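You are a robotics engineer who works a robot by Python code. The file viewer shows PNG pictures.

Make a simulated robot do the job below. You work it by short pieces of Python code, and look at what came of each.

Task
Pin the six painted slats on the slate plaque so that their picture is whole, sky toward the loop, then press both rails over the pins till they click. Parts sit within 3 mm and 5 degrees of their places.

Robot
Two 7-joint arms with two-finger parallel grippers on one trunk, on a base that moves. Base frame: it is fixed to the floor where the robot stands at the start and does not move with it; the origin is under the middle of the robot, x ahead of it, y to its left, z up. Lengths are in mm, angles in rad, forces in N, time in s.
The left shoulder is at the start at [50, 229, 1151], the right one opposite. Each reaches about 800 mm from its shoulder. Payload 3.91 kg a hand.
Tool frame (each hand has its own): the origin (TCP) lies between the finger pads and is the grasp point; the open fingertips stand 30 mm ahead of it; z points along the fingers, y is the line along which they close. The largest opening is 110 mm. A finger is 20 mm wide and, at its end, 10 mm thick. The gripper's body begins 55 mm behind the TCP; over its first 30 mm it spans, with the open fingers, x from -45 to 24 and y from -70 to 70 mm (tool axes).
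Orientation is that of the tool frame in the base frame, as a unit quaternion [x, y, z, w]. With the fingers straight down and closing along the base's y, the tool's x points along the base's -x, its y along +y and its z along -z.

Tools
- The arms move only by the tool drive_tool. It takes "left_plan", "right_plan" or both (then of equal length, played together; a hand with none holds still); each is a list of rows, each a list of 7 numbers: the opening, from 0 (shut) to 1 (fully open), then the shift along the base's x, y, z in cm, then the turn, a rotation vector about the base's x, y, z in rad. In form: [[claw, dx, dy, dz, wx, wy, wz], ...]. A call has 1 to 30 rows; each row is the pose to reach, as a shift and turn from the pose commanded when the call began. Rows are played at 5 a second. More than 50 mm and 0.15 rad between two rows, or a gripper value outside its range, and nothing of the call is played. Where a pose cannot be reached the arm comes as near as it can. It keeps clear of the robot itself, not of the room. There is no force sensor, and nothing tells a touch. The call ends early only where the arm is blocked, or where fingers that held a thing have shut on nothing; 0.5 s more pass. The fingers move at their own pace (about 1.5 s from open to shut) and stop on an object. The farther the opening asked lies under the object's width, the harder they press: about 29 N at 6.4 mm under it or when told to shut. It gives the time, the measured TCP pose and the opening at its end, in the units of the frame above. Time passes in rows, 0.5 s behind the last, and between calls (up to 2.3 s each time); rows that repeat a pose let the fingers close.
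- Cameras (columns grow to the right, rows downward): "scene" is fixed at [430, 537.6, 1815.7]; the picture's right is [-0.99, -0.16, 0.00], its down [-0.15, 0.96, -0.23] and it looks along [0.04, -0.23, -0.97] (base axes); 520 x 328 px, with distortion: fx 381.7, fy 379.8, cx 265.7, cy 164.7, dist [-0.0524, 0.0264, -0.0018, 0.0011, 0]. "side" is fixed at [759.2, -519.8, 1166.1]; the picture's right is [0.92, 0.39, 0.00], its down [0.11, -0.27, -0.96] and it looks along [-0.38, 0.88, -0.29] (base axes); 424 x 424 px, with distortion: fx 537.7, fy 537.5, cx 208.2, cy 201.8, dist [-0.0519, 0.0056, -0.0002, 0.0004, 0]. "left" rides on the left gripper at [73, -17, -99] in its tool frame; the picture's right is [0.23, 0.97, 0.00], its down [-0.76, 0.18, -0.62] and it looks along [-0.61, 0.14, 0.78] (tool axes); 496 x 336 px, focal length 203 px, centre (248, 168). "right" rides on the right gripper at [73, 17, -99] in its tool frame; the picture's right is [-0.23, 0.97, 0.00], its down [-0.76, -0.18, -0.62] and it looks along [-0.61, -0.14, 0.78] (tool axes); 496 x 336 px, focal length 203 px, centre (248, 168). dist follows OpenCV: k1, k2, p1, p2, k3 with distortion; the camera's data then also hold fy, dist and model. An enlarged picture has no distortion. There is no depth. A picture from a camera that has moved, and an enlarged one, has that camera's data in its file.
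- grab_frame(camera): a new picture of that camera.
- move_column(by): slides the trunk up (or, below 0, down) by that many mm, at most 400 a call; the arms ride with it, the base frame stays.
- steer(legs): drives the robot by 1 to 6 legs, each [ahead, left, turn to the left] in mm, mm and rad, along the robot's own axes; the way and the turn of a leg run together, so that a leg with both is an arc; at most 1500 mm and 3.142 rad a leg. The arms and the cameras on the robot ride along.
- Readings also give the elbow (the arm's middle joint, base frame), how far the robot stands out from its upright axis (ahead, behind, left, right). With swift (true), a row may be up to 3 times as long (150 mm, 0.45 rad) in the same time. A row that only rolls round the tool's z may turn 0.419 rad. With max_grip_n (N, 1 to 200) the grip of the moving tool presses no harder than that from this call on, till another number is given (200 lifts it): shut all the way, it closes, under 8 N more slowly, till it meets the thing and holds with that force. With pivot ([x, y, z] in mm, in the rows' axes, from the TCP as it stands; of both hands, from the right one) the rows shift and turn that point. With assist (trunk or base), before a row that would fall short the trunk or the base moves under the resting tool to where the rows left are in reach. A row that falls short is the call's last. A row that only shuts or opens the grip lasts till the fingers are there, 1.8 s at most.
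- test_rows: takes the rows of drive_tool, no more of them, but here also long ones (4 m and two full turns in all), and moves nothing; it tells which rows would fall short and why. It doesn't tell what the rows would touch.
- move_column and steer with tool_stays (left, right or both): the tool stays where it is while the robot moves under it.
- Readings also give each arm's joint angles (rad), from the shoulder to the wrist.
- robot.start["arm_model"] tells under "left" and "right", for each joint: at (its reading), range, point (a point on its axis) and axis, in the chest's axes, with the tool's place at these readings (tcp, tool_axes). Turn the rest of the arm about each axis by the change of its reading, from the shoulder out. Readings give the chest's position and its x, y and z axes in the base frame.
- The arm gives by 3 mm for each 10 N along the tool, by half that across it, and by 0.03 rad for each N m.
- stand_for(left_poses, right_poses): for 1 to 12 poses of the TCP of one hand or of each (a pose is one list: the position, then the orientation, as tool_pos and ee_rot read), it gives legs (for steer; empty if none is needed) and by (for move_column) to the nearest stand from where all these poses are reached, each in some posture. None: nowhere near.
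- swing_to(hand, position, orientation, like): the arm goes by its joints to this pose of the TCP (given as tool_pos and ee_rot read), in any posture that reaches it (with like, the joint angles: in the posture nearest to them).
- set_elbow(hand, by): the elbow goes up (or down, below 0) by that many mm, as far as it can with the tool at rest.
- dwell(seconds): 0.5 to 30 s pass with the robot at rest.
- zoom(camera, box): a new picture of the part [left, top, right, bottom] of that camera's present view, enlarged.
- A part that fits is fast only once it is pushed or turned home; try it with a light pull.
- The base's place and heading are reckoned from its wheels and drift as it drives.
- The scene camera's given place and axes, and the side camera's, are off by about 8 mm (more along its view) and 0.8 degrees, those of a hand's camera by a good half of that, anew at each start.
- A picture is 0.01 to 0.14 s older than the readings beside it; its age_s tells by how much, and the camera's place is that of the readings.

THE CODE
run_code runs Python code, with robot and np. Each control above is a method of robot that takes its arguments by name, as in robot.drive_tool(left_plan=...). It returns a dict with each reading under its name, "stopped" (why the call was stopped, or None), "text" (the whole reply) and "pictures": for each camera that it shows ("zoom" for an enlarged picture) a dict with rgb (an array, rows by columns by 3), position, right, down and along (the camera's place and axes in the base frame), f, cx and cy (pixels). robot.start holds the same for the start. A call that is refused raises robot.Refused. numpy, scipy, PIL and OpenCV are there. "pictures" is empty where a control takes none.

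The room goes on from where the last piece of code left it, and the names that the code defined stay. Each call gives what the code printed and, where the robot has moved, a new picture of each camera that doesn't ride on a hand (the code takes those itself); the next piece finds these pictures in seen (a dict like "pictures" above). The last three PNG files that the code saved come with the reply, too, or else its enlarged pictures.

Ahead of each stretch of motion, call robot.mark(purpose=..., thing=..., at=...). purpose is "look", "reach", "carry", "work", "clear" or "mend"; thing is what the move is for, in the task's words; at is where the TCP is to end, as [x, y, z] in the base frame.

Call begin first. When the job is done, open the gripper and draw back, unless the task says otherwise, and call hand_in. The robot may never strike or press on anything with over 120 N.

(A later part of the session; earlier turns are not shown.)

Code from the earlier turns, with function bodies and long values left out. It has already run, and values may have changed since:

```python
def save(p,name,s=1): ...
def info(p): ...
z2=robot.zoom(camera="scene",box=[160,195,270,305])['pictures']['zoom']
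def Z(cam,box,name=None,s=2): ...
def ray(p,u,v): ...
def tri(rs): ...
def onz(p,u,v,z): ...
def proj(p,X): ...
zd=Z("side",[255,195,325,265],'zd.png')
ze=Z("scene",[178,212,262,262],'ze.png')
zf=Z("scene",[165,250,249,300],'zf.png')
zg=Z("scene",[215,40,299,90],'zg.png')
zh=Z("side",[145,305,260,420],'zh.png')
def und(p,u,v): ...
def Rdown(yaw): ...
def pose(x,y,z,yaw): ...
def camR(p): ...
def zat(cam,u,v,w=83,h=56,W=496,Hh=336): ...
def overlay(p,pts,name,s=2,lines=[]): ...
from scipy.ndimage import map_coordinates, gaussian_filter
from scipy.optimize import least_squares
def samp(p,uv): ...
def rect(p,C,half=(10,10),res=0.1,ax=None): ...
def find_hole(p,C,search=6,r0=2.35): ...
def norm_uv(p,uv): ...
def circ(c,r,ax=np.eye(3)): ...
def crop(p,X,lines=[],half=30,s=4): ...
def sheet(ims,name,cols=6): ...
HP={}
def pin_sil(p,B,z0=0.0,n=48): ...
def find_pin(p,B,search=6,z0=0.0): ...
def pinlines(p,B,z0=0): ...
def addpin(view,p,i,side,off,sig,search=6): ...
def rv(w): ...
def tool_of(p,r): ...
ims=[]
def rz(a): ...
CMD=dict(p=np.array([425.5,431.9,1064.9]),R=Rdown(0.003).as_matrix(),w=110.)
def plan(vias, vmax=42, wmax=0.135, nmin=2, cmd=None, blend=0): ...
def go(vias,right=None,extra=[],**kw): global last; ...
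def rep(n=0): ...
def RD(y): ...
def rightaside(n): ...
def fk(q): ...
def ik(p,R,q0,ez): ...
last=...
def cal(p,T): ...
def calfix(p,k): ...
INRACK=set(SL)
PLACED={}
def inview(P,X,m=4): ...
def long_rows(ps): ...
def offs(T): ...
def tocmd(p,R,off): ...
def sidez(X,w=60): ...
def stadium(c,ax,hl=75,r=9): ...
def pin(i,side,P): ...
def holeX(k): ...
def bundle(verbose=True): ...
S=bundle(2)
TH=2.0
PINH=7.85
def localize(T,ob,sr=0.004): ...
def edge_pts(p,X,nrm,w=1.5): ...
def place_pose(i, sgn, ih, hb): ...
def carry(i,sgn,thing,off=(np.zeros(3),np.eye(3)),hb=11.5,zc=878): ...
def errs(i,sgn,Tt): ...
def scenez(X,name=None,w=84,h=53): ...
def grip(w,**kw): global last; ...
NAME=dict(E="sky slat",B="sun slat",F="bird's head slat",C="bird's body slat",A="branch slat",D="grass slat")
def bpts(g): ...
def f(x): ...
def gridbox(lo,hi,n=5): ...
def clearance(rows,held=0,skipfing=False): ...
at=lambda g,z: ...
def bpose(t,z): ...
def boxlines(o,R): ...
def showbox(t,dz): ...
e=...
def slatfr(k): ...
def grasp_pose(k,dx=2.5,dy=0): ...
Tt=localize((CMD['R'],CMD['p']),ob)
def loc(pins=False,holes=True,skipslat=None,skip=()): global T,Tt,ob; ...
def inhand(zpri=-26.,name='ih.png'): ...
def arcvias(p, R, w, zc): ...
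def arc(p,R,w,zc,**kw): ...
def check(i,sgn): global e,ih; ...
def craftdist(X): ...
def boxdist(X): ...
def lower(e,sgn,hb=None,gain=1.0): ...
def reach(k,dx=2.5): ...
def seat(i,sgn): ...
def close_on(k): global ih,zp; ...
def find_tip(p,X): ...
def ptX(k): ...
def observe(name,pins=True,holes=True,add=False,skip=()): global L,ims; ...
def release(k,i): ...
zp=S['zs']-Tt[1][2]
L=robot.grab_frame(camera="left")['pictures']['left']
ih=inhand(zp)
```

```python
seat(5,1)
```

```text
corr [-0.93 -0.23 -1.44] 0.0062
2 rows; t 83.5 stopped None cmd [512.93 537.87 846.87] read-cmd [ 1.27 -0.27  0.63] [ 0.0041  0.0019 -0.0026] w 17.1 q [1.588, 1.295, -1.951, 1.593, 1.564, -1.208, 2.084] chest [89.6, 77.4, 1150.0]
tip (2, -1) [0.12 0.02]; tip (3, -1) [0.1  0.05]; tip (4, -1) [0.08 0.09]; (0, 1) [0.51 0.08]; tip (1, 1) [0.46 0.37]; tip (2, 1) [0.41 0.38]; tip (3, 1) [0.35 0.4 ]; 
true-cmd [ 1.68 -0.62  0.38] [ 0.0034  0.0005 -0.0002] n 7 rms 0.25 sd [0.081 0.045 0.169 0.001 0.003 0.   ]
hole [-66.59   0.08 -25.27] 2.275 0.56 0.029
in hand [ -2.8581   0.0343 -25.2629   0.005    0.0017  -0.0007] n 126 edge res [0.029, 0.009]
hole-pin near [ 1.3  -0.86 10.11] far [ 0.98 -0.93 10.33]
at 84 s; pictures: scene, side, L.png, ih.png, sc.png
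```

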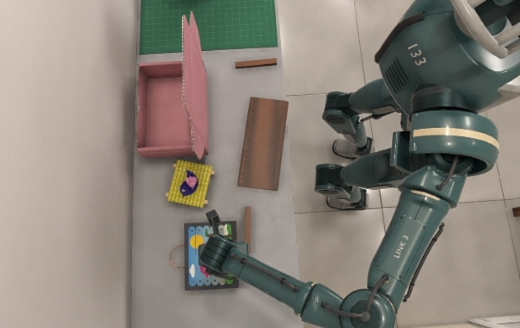

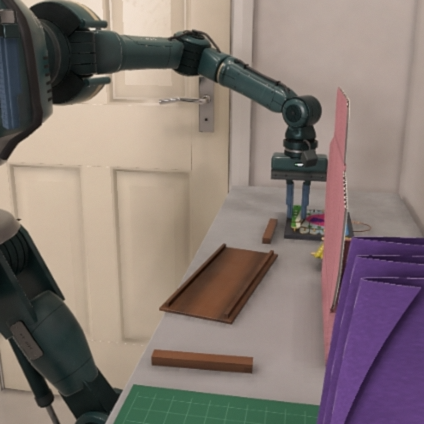

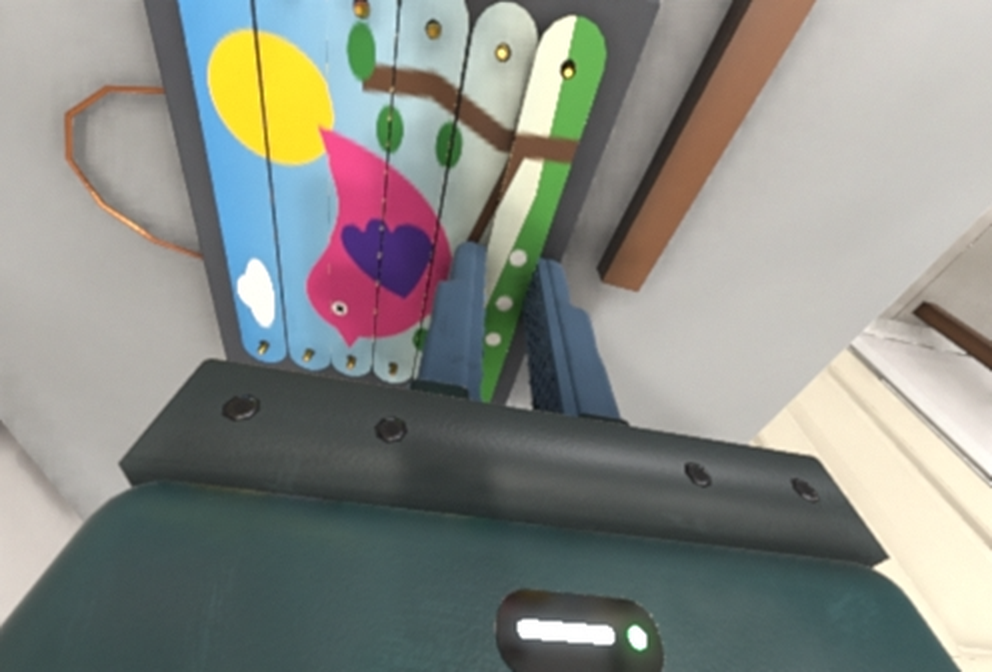

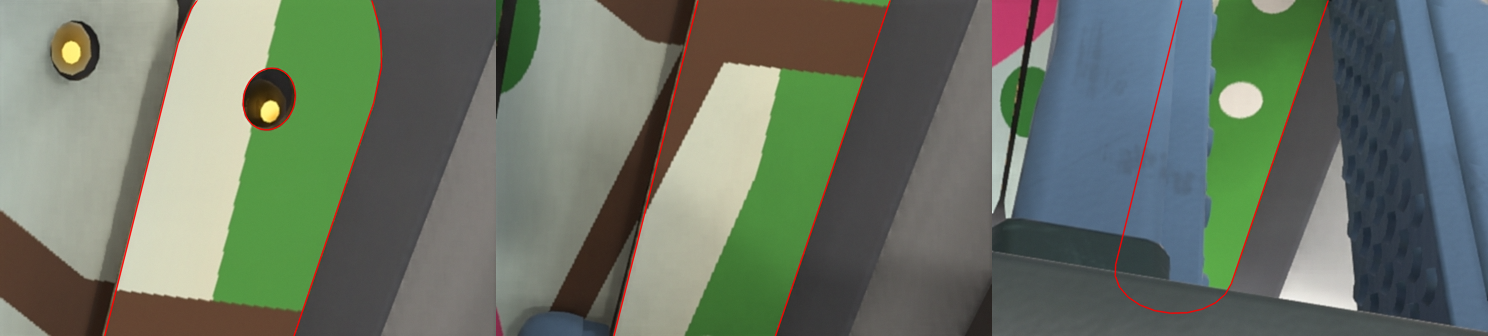

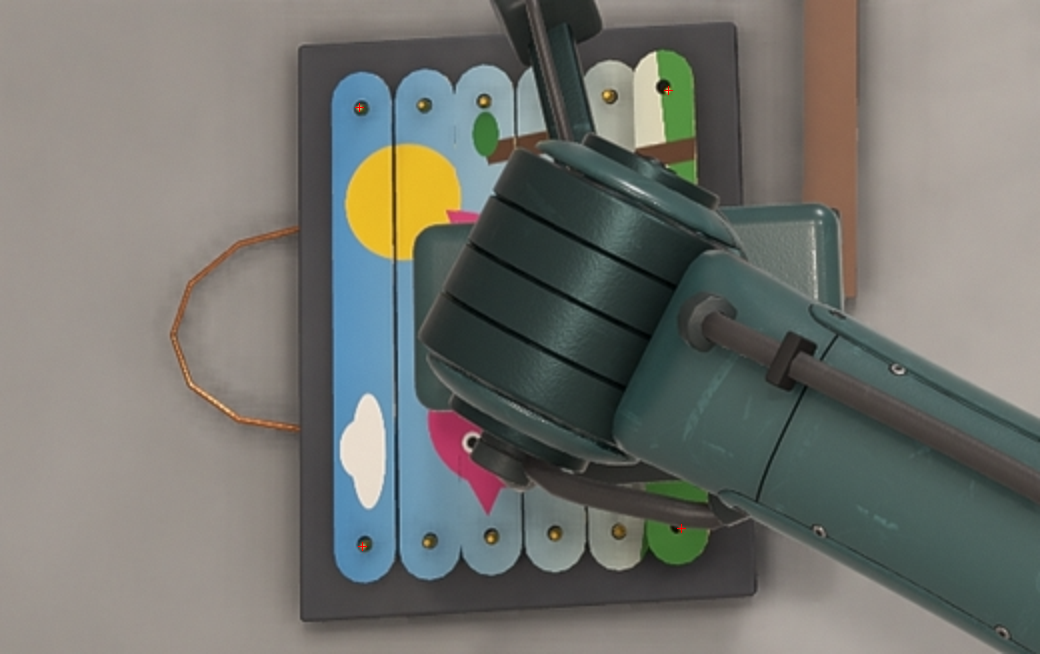

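```python
lower(e,1,None,0.7);check(5,1)
```

```text
corr [-0.8   0.62 -5.19] -0.0025
3 rows; t 84.6 stopped None cmd [512.13 538.5  841.68] read-cmd [1.17 0.7  0.52] [ 0.0044 -0.0009 -0.0001] w 17.1 q [1.602, 1.293, -1.991, 1.59, 1.569, -1.182, 2.08] chest [90.3, 76.3, 1151.3]
tip (3, -1) [0.74 0.5 ]; tip (4, -1) [0.85 0.55]; (0, 1) [ 0.85 -0.52]; tip (1, 1) [ 0.95 -0.23]; tip (2, 1) [ 1.   -0.18]; tip (3, 1) [ 1.11 -0.13]; 
true-cmd [0.6  0.09 0.47] [ 0.0032 -0.0005  0.0013] n 6 rms 0.32 sd [0.07  0.051 0.205 0.002 0.003 0.   ]
hole [-66.58   0.11 -25.27] 2.289 0.5 0.01
in hand [ -2.8525   0.0342 -25.2627   0.0054   0.0019  -0.0012] n 126 edge res [0.029, 0.004]
hole-pin near [-0.65  0.46  5.05] far [-0.78  0.43  5.2 ]
at 85 s; pictures: scene, side, L.png, ih.png, sc.png
```

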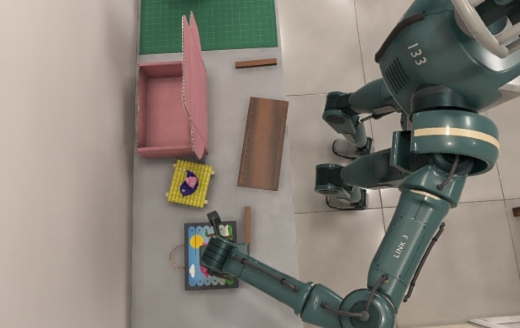

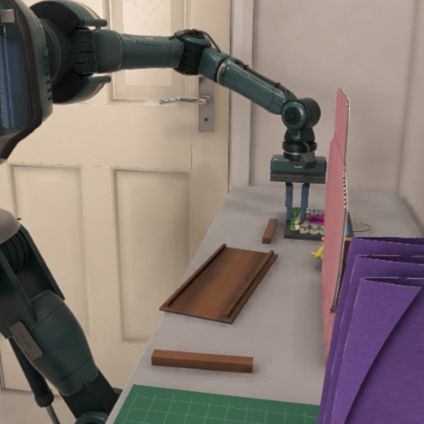

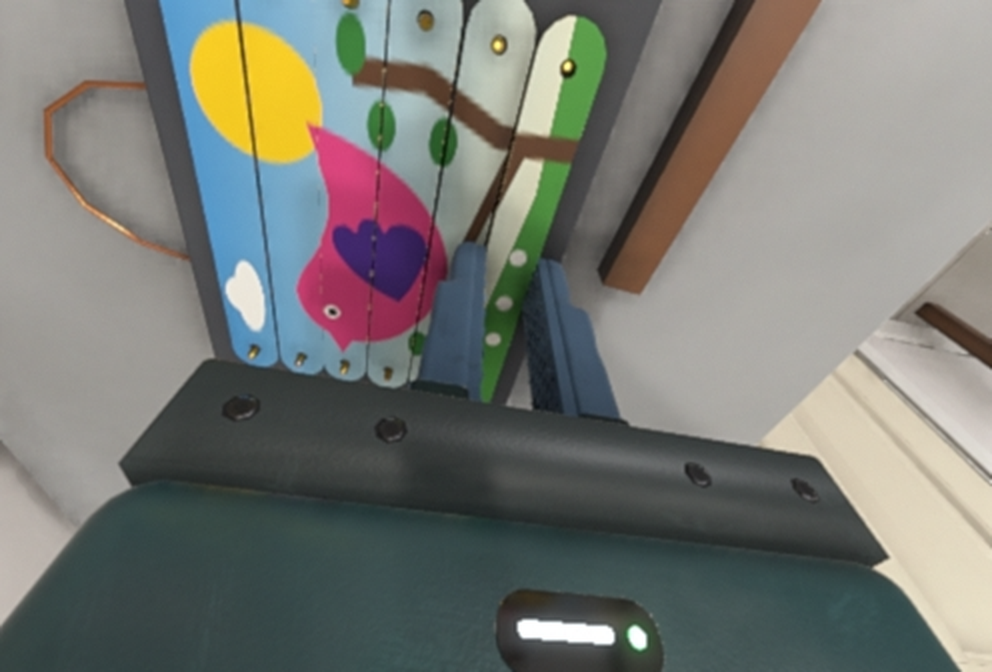

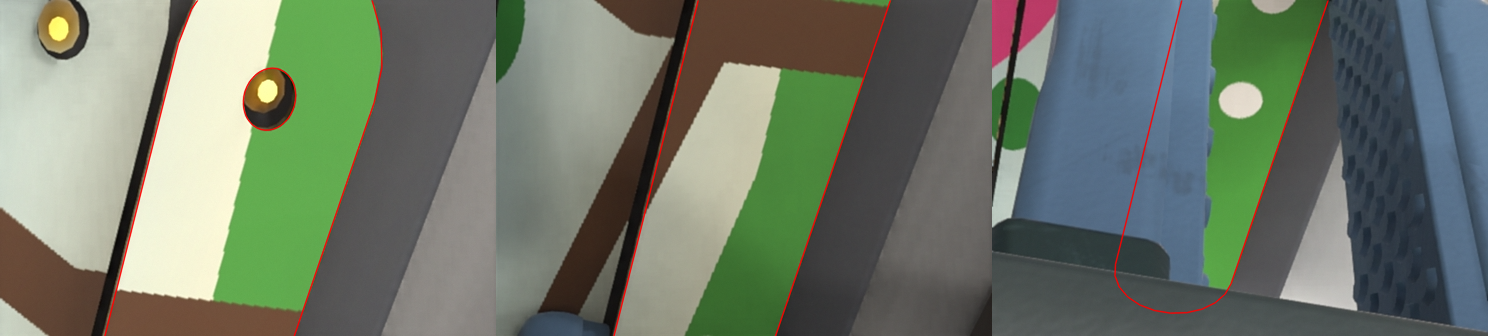

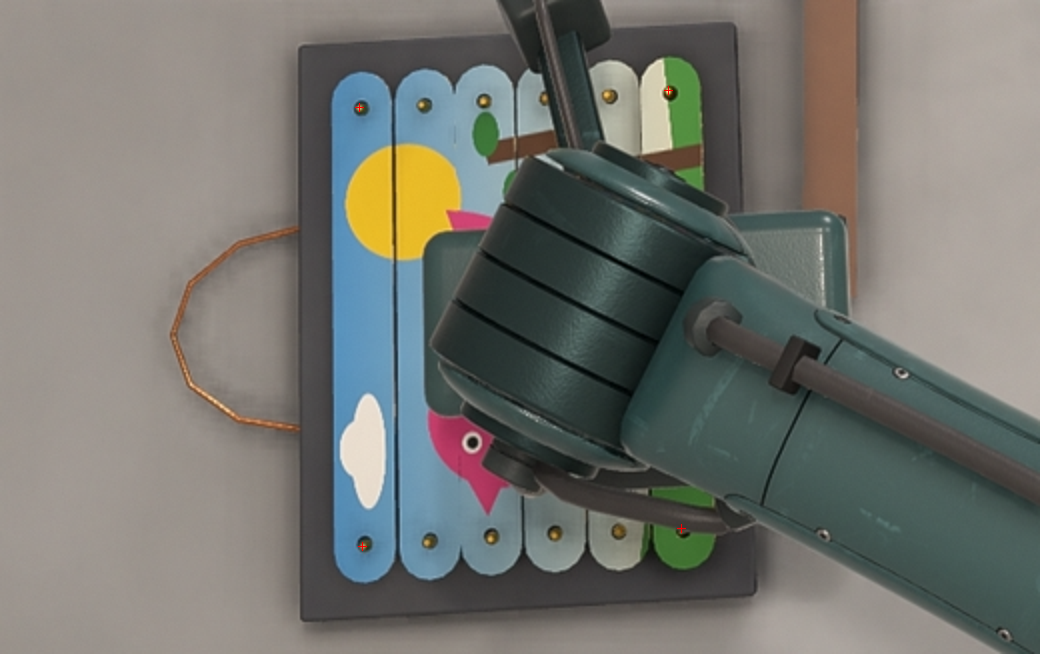

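```python
import itertools
def rail_edges(c,R,dim,cam):
    # c: centre of top face; dim: L,W,H. gives visible edges as sign-triples
    out=[];o=R.T@(cam-c);vis={(0,1):o[0]>dim[0]/2,(0,-1):o[0]<-dim[0]/2,(1,1):o[1]>dim[1]/2,(1,-1):o[1]<-dim[1]/2,(2,1):True,(2,-1):False}
    for ax in range(3):
        a_,b_=[j for j in range(3) if j!=ax]
        for sa,sb in itertools.product((-1,1),(-1,1)):
            if vis[(a_,sa)] or vis[(b_,sb)]:
                A=np.zeros(3);A[a_]=sa;A[b_]=sb;B=A.copy();A[ax]=-1;B[ax]=1;out.append((A,B))
    return out
def rpt(c,R,dim,s): s=np.asarray(s,float);return c+(s*np.array(dim)/2-[0,0,dim[2]/2])@R.T
def fit_rail(pics,x0,sig,mask=None,ws=(2.0,0.8,0.5),name=None):
    # x = cx,cy,cz, rx,ry,yaw, L,W,H
    x0=np.array(x0,float);x=x0.copy();RR=lambda x:rz(x[5])@rv([x[3],x[4],0])
    for w in ws:
        E=[]
        for p in pics:
            for A,B in rail_edges(x[:3],RR(x),x[6:],p['position']):
                XA,XB=rpt(x[:3],RR(x),x[6:],A),rpt(x[:3],RR(x),x[6:],B);ln=np.linalg.norm(XB-XA);t=np.linspace(2/ln,1-2/ln,50 if ln>50 else 14)
                X=XA+(XB-XA)*t[:,None]
                if mask is not None: X=X[mask(p,X)]
                if not len(X): continue
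                n=np.cross(XB-XA,XA-p['position']);n/=np.linalg.norm(n)
                pts=edge_pts2(p,X,np.tile(n,(len(X),1)),w)
                if len(pts)>3:
                    D=np.array([np.r_[uv,1] for i,uv in pts])@camR(p).T;D/=np.linalg.norm(D,axis=1,keepdims=True)
                    E.append((p['position'],A,B,D*np.linalg.norm(X[[i for i,_ in pts]]-p['position'],axis=1)[:,None]))
        def f(x):
            R=RR(x);o=[]
            for c,A,B,D in E:
                XA,XB=rpt(x[:3],R,x[6:],A),rpt(x[:3],R,x[6:],B);n=np.cross(XB-XA,XA-c);o.append(D@n/np.linalg.norm(n)/0.1)
            return np.concatenate(o)
        # priors are kept quadratic by splitting each in many small terms
        s=least_squares(lambda x:np.r_[f(x),np.tile((x-x0)/sig/5,25)],x,loss='cauchy' if w<1 else 'soft_l1',x_scale='jac');x=s.x
    print('rail',x.round(4),'med',round(float(np.median(abs(f(x))))*0.1,3),'n',len(f(x)))
    if name:
        o=[overlay(p,[],None,1,[np.array([rpt(x[:3],RR(x),x[6:],A),rpt(x[:3],RR(x),x[6:],B)]) for A,B in rail_edges(x[:3],RR(x),x[6:],p['position'])]) for p in pics]
        sheet([np.pad(im,((0,424-im.shape[0]),(0,520-im.shape[1]),(0,0))) for im in o],name,min(3,len(o)))
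    return x
def edge_pts2(p,X,nrm,w):
    ts=np.linspace(-w,w,61);uv=proj(p,X[:,None]+nrm[:,None]*ts[None,:,None]);h,wd=p['rgb'].shape[:2]
    ok=((uv[...,0]>1)&(uv[...,0]<wd-1)&(uv[...,1]>1)&(uv[...,1]<h-1)).all(1)
    step=np.linalg.norm(uv[:,1]-uv[:,0],axis=-1);Sx=samp(p,uv)
    g=np.linalg.norm(np.gradient(gaussian_filter(Sx,(0,max(1.5,0.5/np.median(step)),0),mode='nearest'),axis=1),axis=-1);j=g.argmax(1)
    ok&=(j>2)&(j<58)&(g.max(1)/step>4)
    return [(i,norm_uv(p,uv[i,j[i]])) for i in range(len(X)) if ok[i]]
sg=[3,3,2,.001,.001,.03,3,2,2]
r2=fit_rail([calfix(zg,'scene'),calfix(zh,'side')],[538,-6,812,0,0,0.26,120,16,10.5],sg,name='r2.png',ws=(4,2,0.8))
P=cal(L,Tt);hp=[cal(zat('left',u,v),Tt) for u,v in((320,125),(360,60))]
r1=fit_rail([calfix(z2,'scene'),scenez([487,420,812]),calfix(ze,'scene'),calfix(zd,'side')]+hp,[478.5,466,812,0,0,np.radians(98.9),120,16,10.5],sg,name='r1.png',ws=(3,2,0.8))
```

```text
rail [536.0701  -6.3759 812.0187  -0.0012   0.       0.2621 119.5709  16.0224  11.8947] med 0.029 n 440
rail [479.0978 466.4532 811.637   -0.0018   0.0013   1.7346 119.5118  15.9837  13.9754] med 0.096 n 903
at 85 s; pictures: r2.png, r1.png
```

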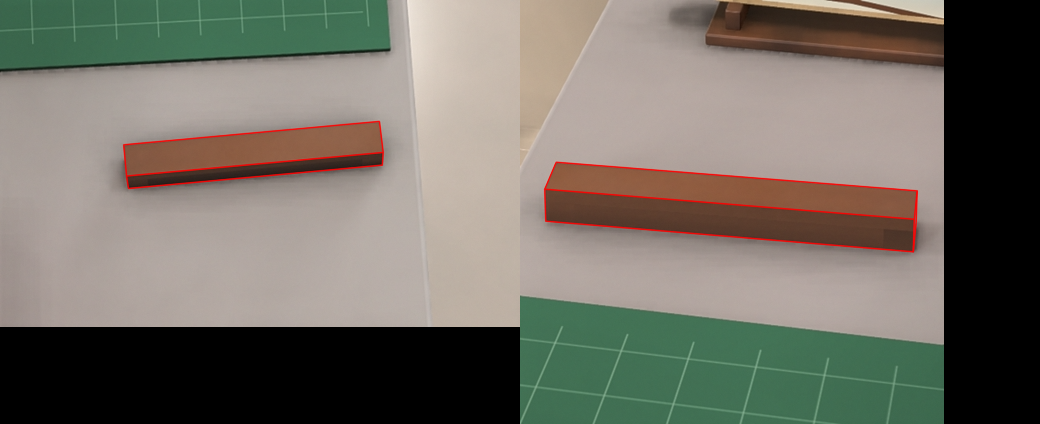

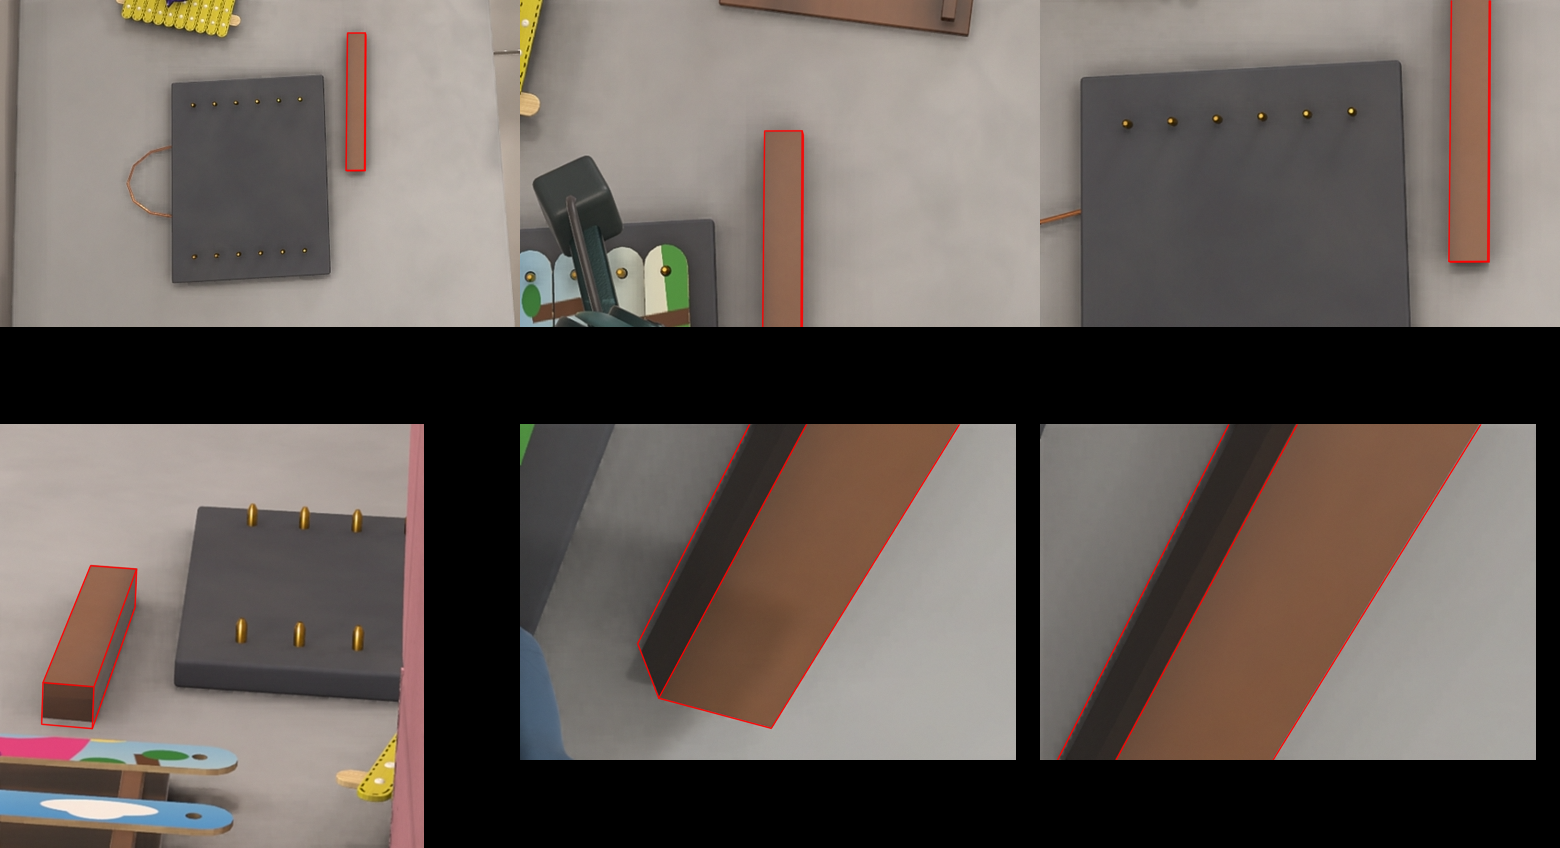

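```python
RDIM=[119.55,16.0,11.9];r1[2]=811.9;ZT=800.0
Rp_=rz(S['PL']['a'])
for p,u,v in((ze,722,121),(ze,82,156),(zf,913,483),(zf,250,521)):
    X=onz(calfix(p,'scene'),u/2,v/2,S['PL']['c'][2]);print('plaque corner',(Rp_.T@(X-S['PL']['c'])).round(1),'in rail frame',(rz(r1[5]).T@(X-r1[:3])).round(1))
robot.mark(purpose="clear",thing=NAME['D'],at=CMD['p'].tolist());grip(25);PLACED[5]='D'
pg=r1[:3]+[0,0,21.5];Rg=RD(r1[5]);p0=CMD['p'].copy()
vs=[(p0+[0,0,12],CMD['R'],25),((p0+pg)/2*[1,1,0]+[0,0,864],Rg,25),(pg+[0,0,20],Rg,25),(pg,Rg,25)]
print(clearance(plan(vs,vmax=22)).min(1).round())
robot.mark(purpose="reach",thing="first rail",at=pg.tolist());go(vs,vmax=22)
loc(pins=True,holes=False);print('tool in rail frame',(rz(r1[5]).T@(Tt[1]-r1[:3])).round(2))
scenez(S['PL']['c'],'sc.png',120,76);save(sidez([510,470,812],70),'sd.png',2)
```

```text
plaque corner [-67.7 -84.1   0. ] in rail frame [-22.7 -29.1  -2.1]
plaque corner [ 66.7 -84.2   0. ] in rail frame [ -15.9 -163.3   -2.1]
plaque corner [-67.7  84.3   0. ] in rail frame [145.5 -20.6  -2.1]
plaque corner [66.5 84.2  0. ] in rail frame [ 152.2 -154.6   -2.1]
1 rows; t 85.1 stopped None cmd [512.13 538.5  841.68] read-cmd [1.07 0.8  0.42] [ 0.0028  0.0003 -0.0001] w 25.1 q [1.602, 1.293, -1.99, 1.59, 1.567, -1.183, 2.08] chest [90.3, 76.4, 1151.2]
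[114. 106.  95.  86.  81.  80.  80.]
7 rows; t 86.8 stopped None cmd [479.1  466.45 833.4 ] read-cmd [ 2.   -0.25  7.1 ] [0.0013 0.0015 0.0019] w 25.6 q [1.569, 1.304, -1.965, 1.857, 1.452, -1.196, 2.311] chest [89.6, 76.3, 1152.1]
(0, -1) [-0.04 -0.87]; tip (1, -1) [ 0.12 -0.7 ]; tip (2, -1) [ 0.21 -0.62]; tip (3, -1) [ 0.32 -0.56]; tip (4, -1) [ 0.4  -0.51]; tip (5, -1) [ 0.46 -0.43]; 
true-cmd [ 1.7  -0.57  8.14] [ 0.0019 -0.0015  0.0019] n 6 rms 0.23 sd [0.058 0.299 0.47  0.004 0.003 0.002]
tool in rail frame [-0.84 -1.58 29.64]
at 87 s; pictures: scene, side, L.png, sc.png, sd.png
```

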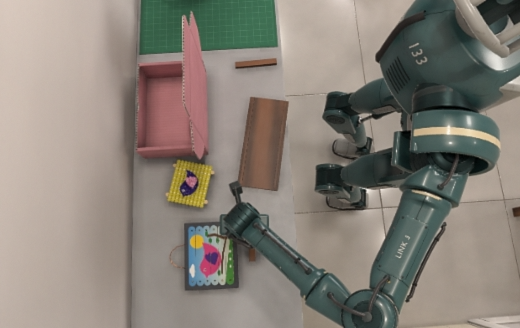

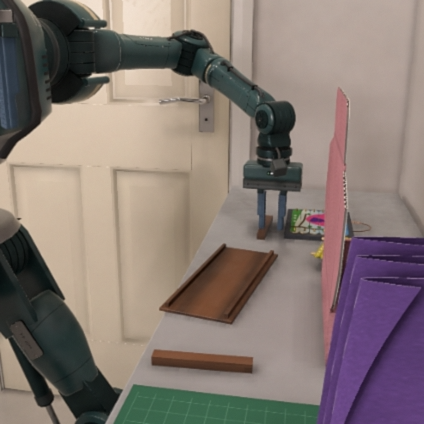

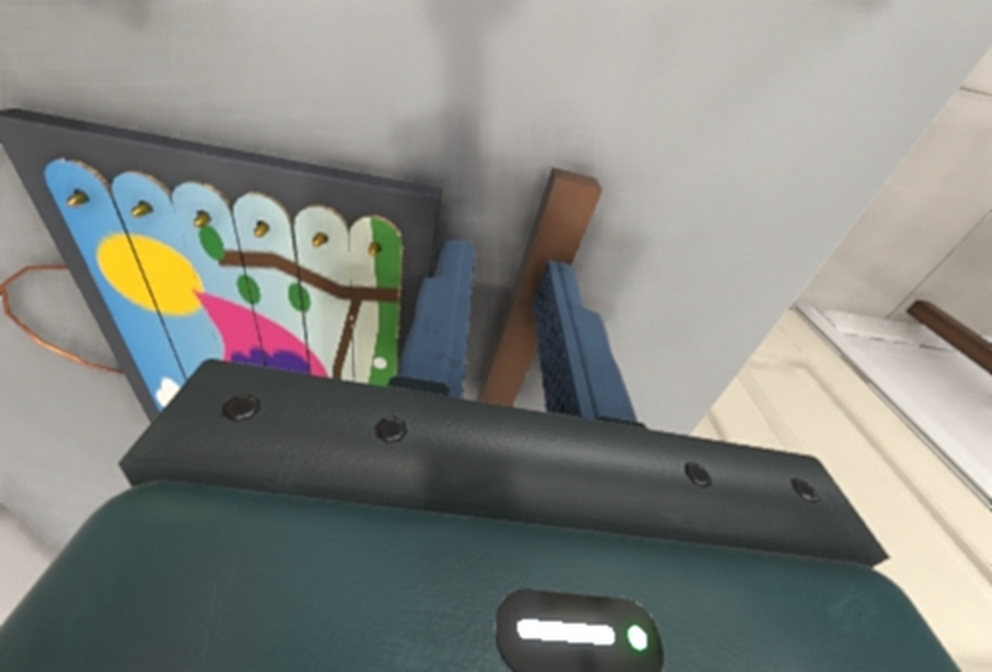

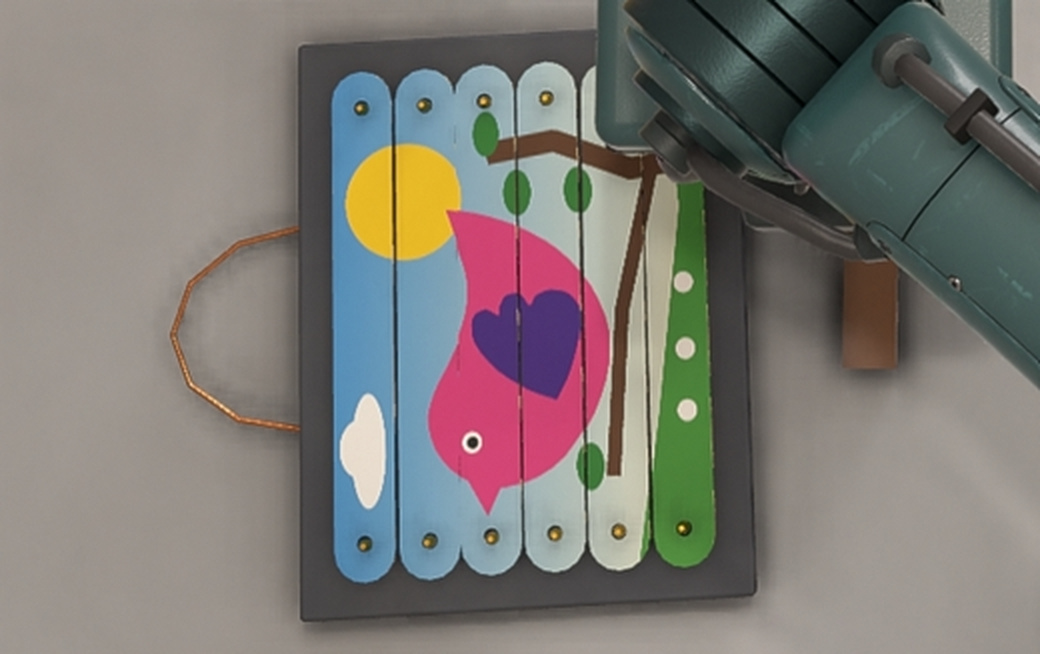

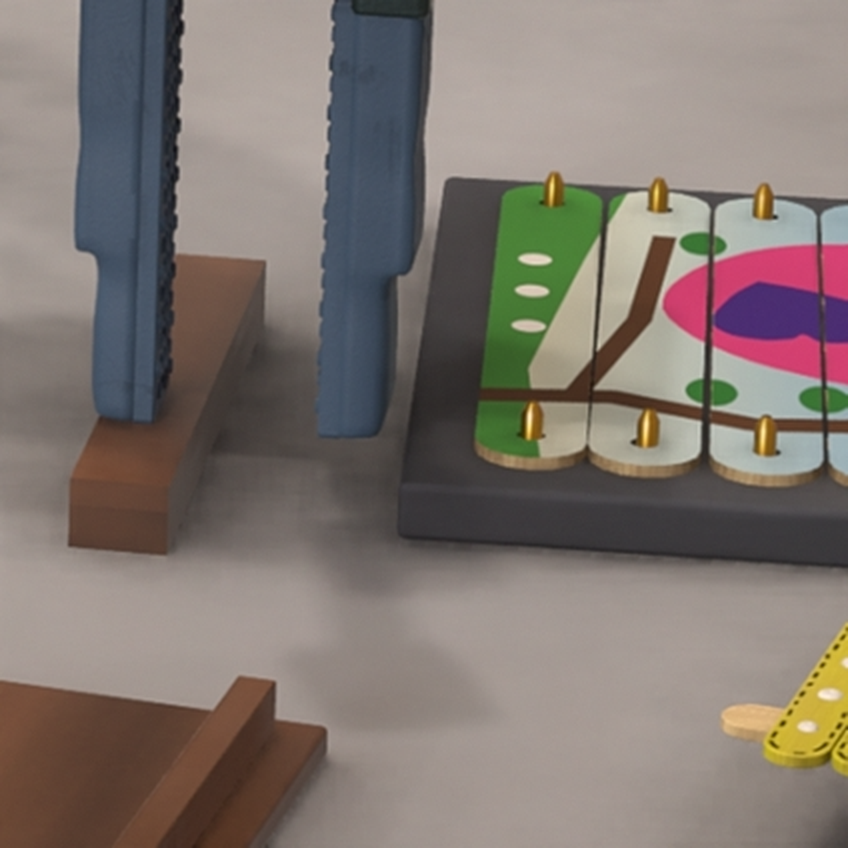

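```python
print(np.array(plan(vs,vmax=22,cmd=dict(p=p0,R=vs[0][1],w=25))).round(3))
ps=sidez([510,470,812],70);pc_=scenez(S['PL']['c'],None,120,76)
A_=(onz(ps,71/2,479/2,811.9)+onz(ps,168/2,484/2,811.9))/2;B_=onz(pc_,870/2,369/2,811.9);d=B_-A_;print(A_,B_,np.linalg.norm(d))
sgr=[3,3,.1,.001,.001,.03,.02,.02,.02]
hp=[cal(zat('left',285,105),Tt)]
r1=fit_rail([ps,scenez([470,500,812])]+hp,np.r_[(A_+B_)/2,0,0,np.arctan2(d[1],d[0]),RDIM],sgr,name='r1.png',ws=(1.5,0.8))
pg=np.r_[r1[:2],811.9+21.5];Rg=RD(r1[5]);p0=CMD['p'].copy()
robot.mark(purpose="mend",thing="first rail",at=pg.tolist())
go([(at(p0,850),CMD['R'],26),(at((p0+pg)/2,856),Rg,30),(at(pg,850),Rg,32)],vmax=9)
loc(pins=True,holes=False)
r1=fit_rail([sidez([490,470,812],70),scenez([470,500,812])],r1,sgr,name='r1.png',ws=(1.5,0.8))
print('tool in rail frame',(rz(r1[5]).T@(Tt[1]-r1[:3])).round(2))
```

```text
[[ 0.227  0.     0.     0.862  0.     0.     0.   ]
 [ 0.227 -0.488 -1.063  1.839  0.     0.    -0.021]
 [ 0.227 -1.372 -2.993  2.2    0.     0.    -0.049]
 [ 0.227 -2.268 -4.945  2.103  0.     0.    -0.052]
 [ 0.227 -3.134 -6.835  1.56   0.     0.    -0.052]
 [ 0.227 -3.304 -7.204  0.034  0.     0.    -0.052]
 [ 0.227 -3.304 -7.204 -0.828  0.     0.    -0.052]]
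[472.2528 425.6998 811.9   ] [453.5133 544.1561 811.9   ] 119.92944196454347
rail [463.0629 485.031  811.6818  -0.0001   0.0009   1.7253 119.583   15.9862  11.8927] med 0.07 n 383
7 rows; t 88.6 stopped None cmd [463.06 485.03 850.  ] read-cmd [ 1.34 -0.43 -0.5 ] [ 0.0043 -0.0011  0.004 ] w 30.5 q [1.58, 1.396, -1.948, 1.904, 1.443, -1.225, 2.255] chest [89.6, 76.7, 1150.7]
tip (0, -1) [ 0.8  -0.08]; tip (1, -1) [ 0.76 -0.07]; tip (2, -1) [ 0.73 -0.07]; tip (3, -1) [ 0.7  -0.08]; tip (4, -1) [ 0.67 -0.07]; tip (5, -1) [ 0.66 -0.08]; (0, 1) [0.85 0.06]; 
true-cmd [ 0.73 -0.61 -0.07] [ 0.0036 -0.      0.0033] n 7 rms 0.13 sd [0.056 0.154 0.353 0.002 0.002 0.001]
rail [463.2321 482.919  811.8052   0.       0.0017   1.7096 119.5813  15.9767  11.8889] med 0.254 n 118
tool in rail frame [ 1.41 -0.76 38.12]
at 89 s; pictures: scene, side, s.png, L.png, r1.png
```

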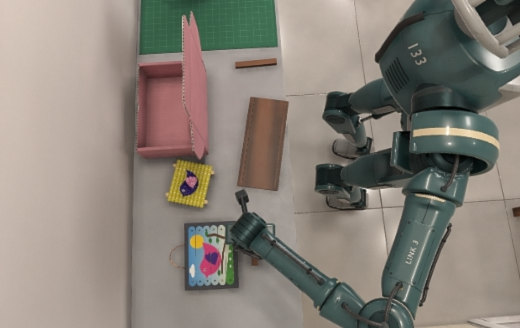

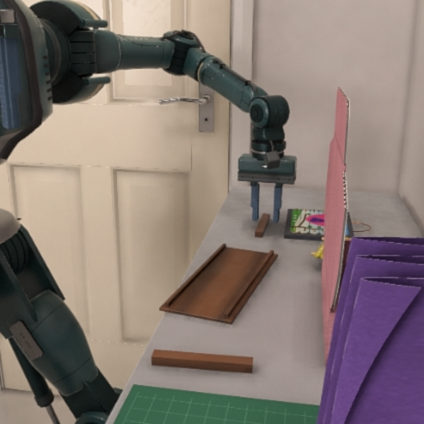

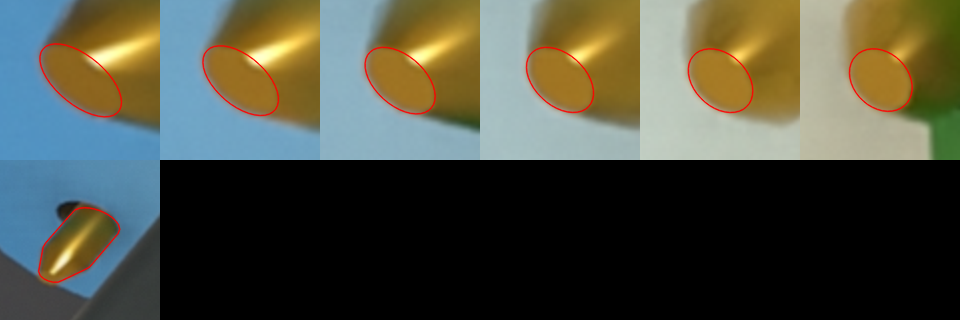

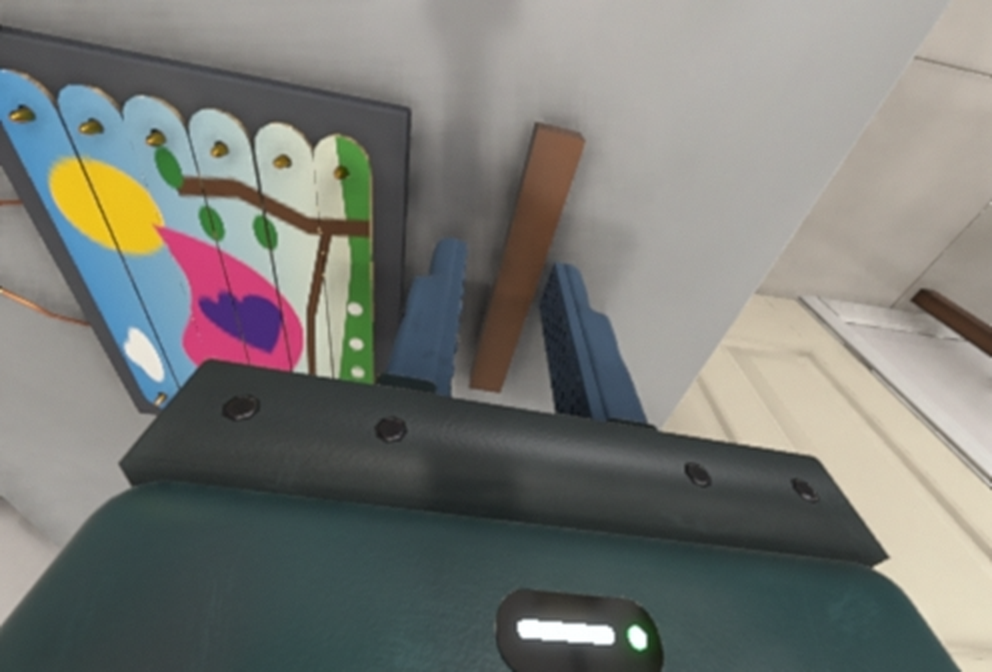

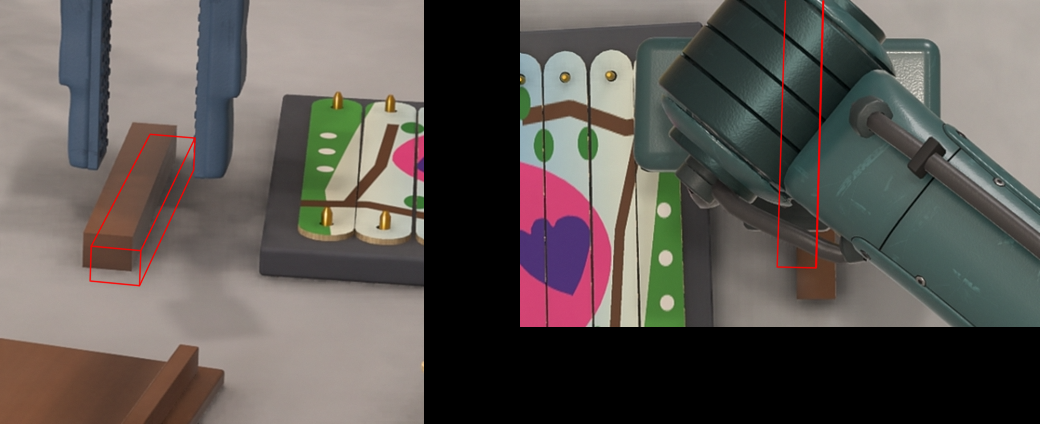

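```python
ps=sidez([490,470,812],70);pc_=scenez([470,500,812])
A_=(onz(ps,84,233,811.9)+onz(ps,132,236,811.9))/2;B_=onz(pc_,816-520,299,811.9);d=B_-A_;print(A_,B_,np.linalg.norm(d))
hp=[cal(zat('left',278,80),Tt),cal(zat('left',250,175),Tt)]
def handmask(p,X):
    if np.linalg.norm(p['position']-Tt[1])>300:
        # fixed cameras: leave out what the hand covers
        o=Tt[0].T@(p['position']-Tt[1]);Xt=(X-Tt[1])@Tt[0];ok=np.ones(len(X),bool)
        for z,r_ in((-70,80),(-190,70)):
            q=Xt+(o-Xt)*((z-Xt[:,2])/(o[2]-Xt[:,2]))[:,None];ok&=np.hypot(q[:,0]*(1.6 if z==-70 else 1),q[:,1])>r_
        return ok&(abs(Xt[:,0])>16)
    o=S['tE'];Xt=(X-Tt[1])@Tt[0];ok=np.ones(len(X),bool);w=last['left_width']/2
    for xx in(11,0,-11):
        t=(xx-o[0])/(Xt[:,0]-o[0]);q=o+(Xt-o)*t[:,None];ok&=~((t>0)&(t<1.03)&(abs(q[:,1])>w-1)&(abs(q[:,1])<w+17))
    t=(24-o[0])/(Xt[:,0]-o[0]);return ok&~((t>0)&(t<1)&((o+(Xt-o)*t[:,None])[:,2]<-55))
r1=fit_rail([ps,pc_]+hp,np.r_[(A_+B_)/2,0,0,np.arctan2(d[1],d[0]),RDIM],sgr,handmask,name='r1.png',ws=(1.5,0.8))
print('tool in rail frame',(rz(r1[5]).T@(Tt[1]-r1[:3])).round(2))
```

```text
[465.176  435.1811 811.9   ] [444.8789 553.2959 811.9   ] 119.846105203997
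rail [455.0742 494.2052 811.7714  -0.0003   0.0004   1.74   119.5427  15.9823  11.9104] med 0.05 n 386
tool in rail frame [-11.11  -6.95  38.16]
at 89 s; pictures: r1.png
```

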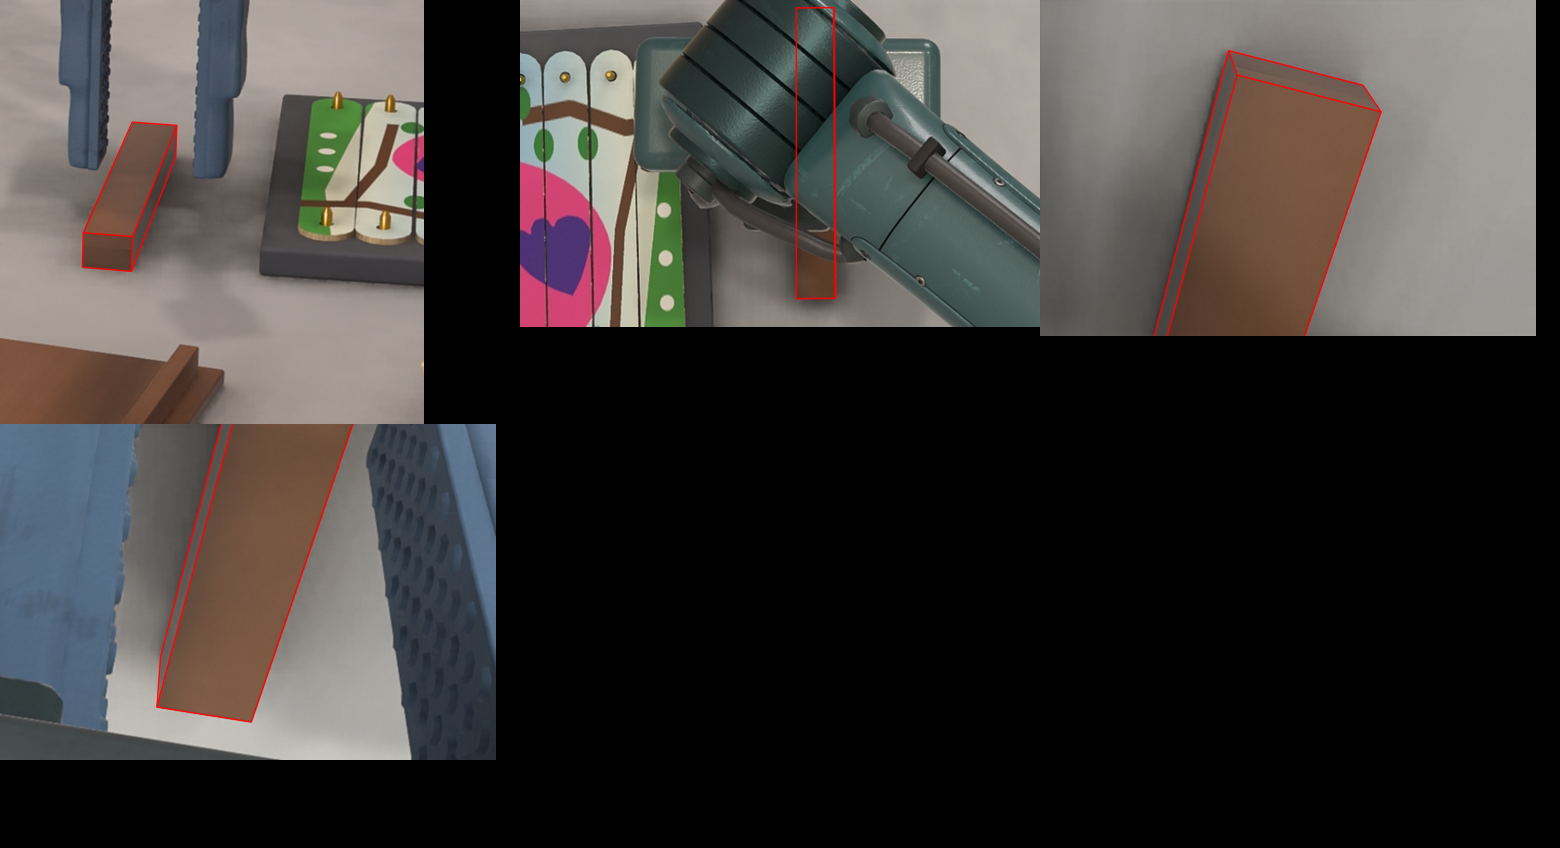

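```python
pg=np.r_[r1[:2],811.9+21.5];Rg=RD(r1[5]);pc=pg-[0.6,-0.3,0]
robot.mark(purpose="reach",thing="first rail",at=pg.tolist())
go([(at(pc,846),Rg,36),(pc,Rg,36)],vmax=10)
loc(pins=True,holes=False)
def railpics(x):
    R=rz(x[5]);P=cal(L,Tt)
    return [sidez(x[:3],75),scenez(x[:3])]+[cal(zat('left',*proj(P,x[:3]+R@[s_,0,0])),Tt) for s_ in(-50,35)]
r1=fit_rail(railpics(r1),r1,sgr,handmask,name='r1.png',ws=(1.5,0.8))
print('tool in rail frame',(rz(r1[5]).T@(Tt[1]-r1[:3])).round(2))
```

```text
5 rows; t 89.9 stopped None cmd [454.47 494.51 833.4 ] read-cmd [-1.27  0.69  1.2 ] [ 0.0031 -0.0026 -0.0035] w 34.7 q [1.541, 1.422, -1.962, 1.899, 1.419, -1.178, 2.243] chest [89.7, 76.7, 1150.7]
tip (2, -1) [0.24 0.46]; tip (3, -1) [0.12 0.45]; tip (4, -1) [0.   0.44]; tip (5, -1) [-0.09  0.42]; (0, 1) [0.47 1.06]; 
true-cmd [-0.76 -0.17  0.23] [ 0.0038  0.0001 -0.0019] n 5 rms 0.1 sd [0.081 0.138 0.404 0.001 0.002 0.001]
rail [455.0926 494.2644 811.6872   0.       0.0005   1.7398 119.5471  15.9979  11.9208] med 0.046 n 356
tool in rail frame [ 0.3   1.35 21.94]
at 90 s; pictures: scene, side, s.png, L.png, r1.png
```

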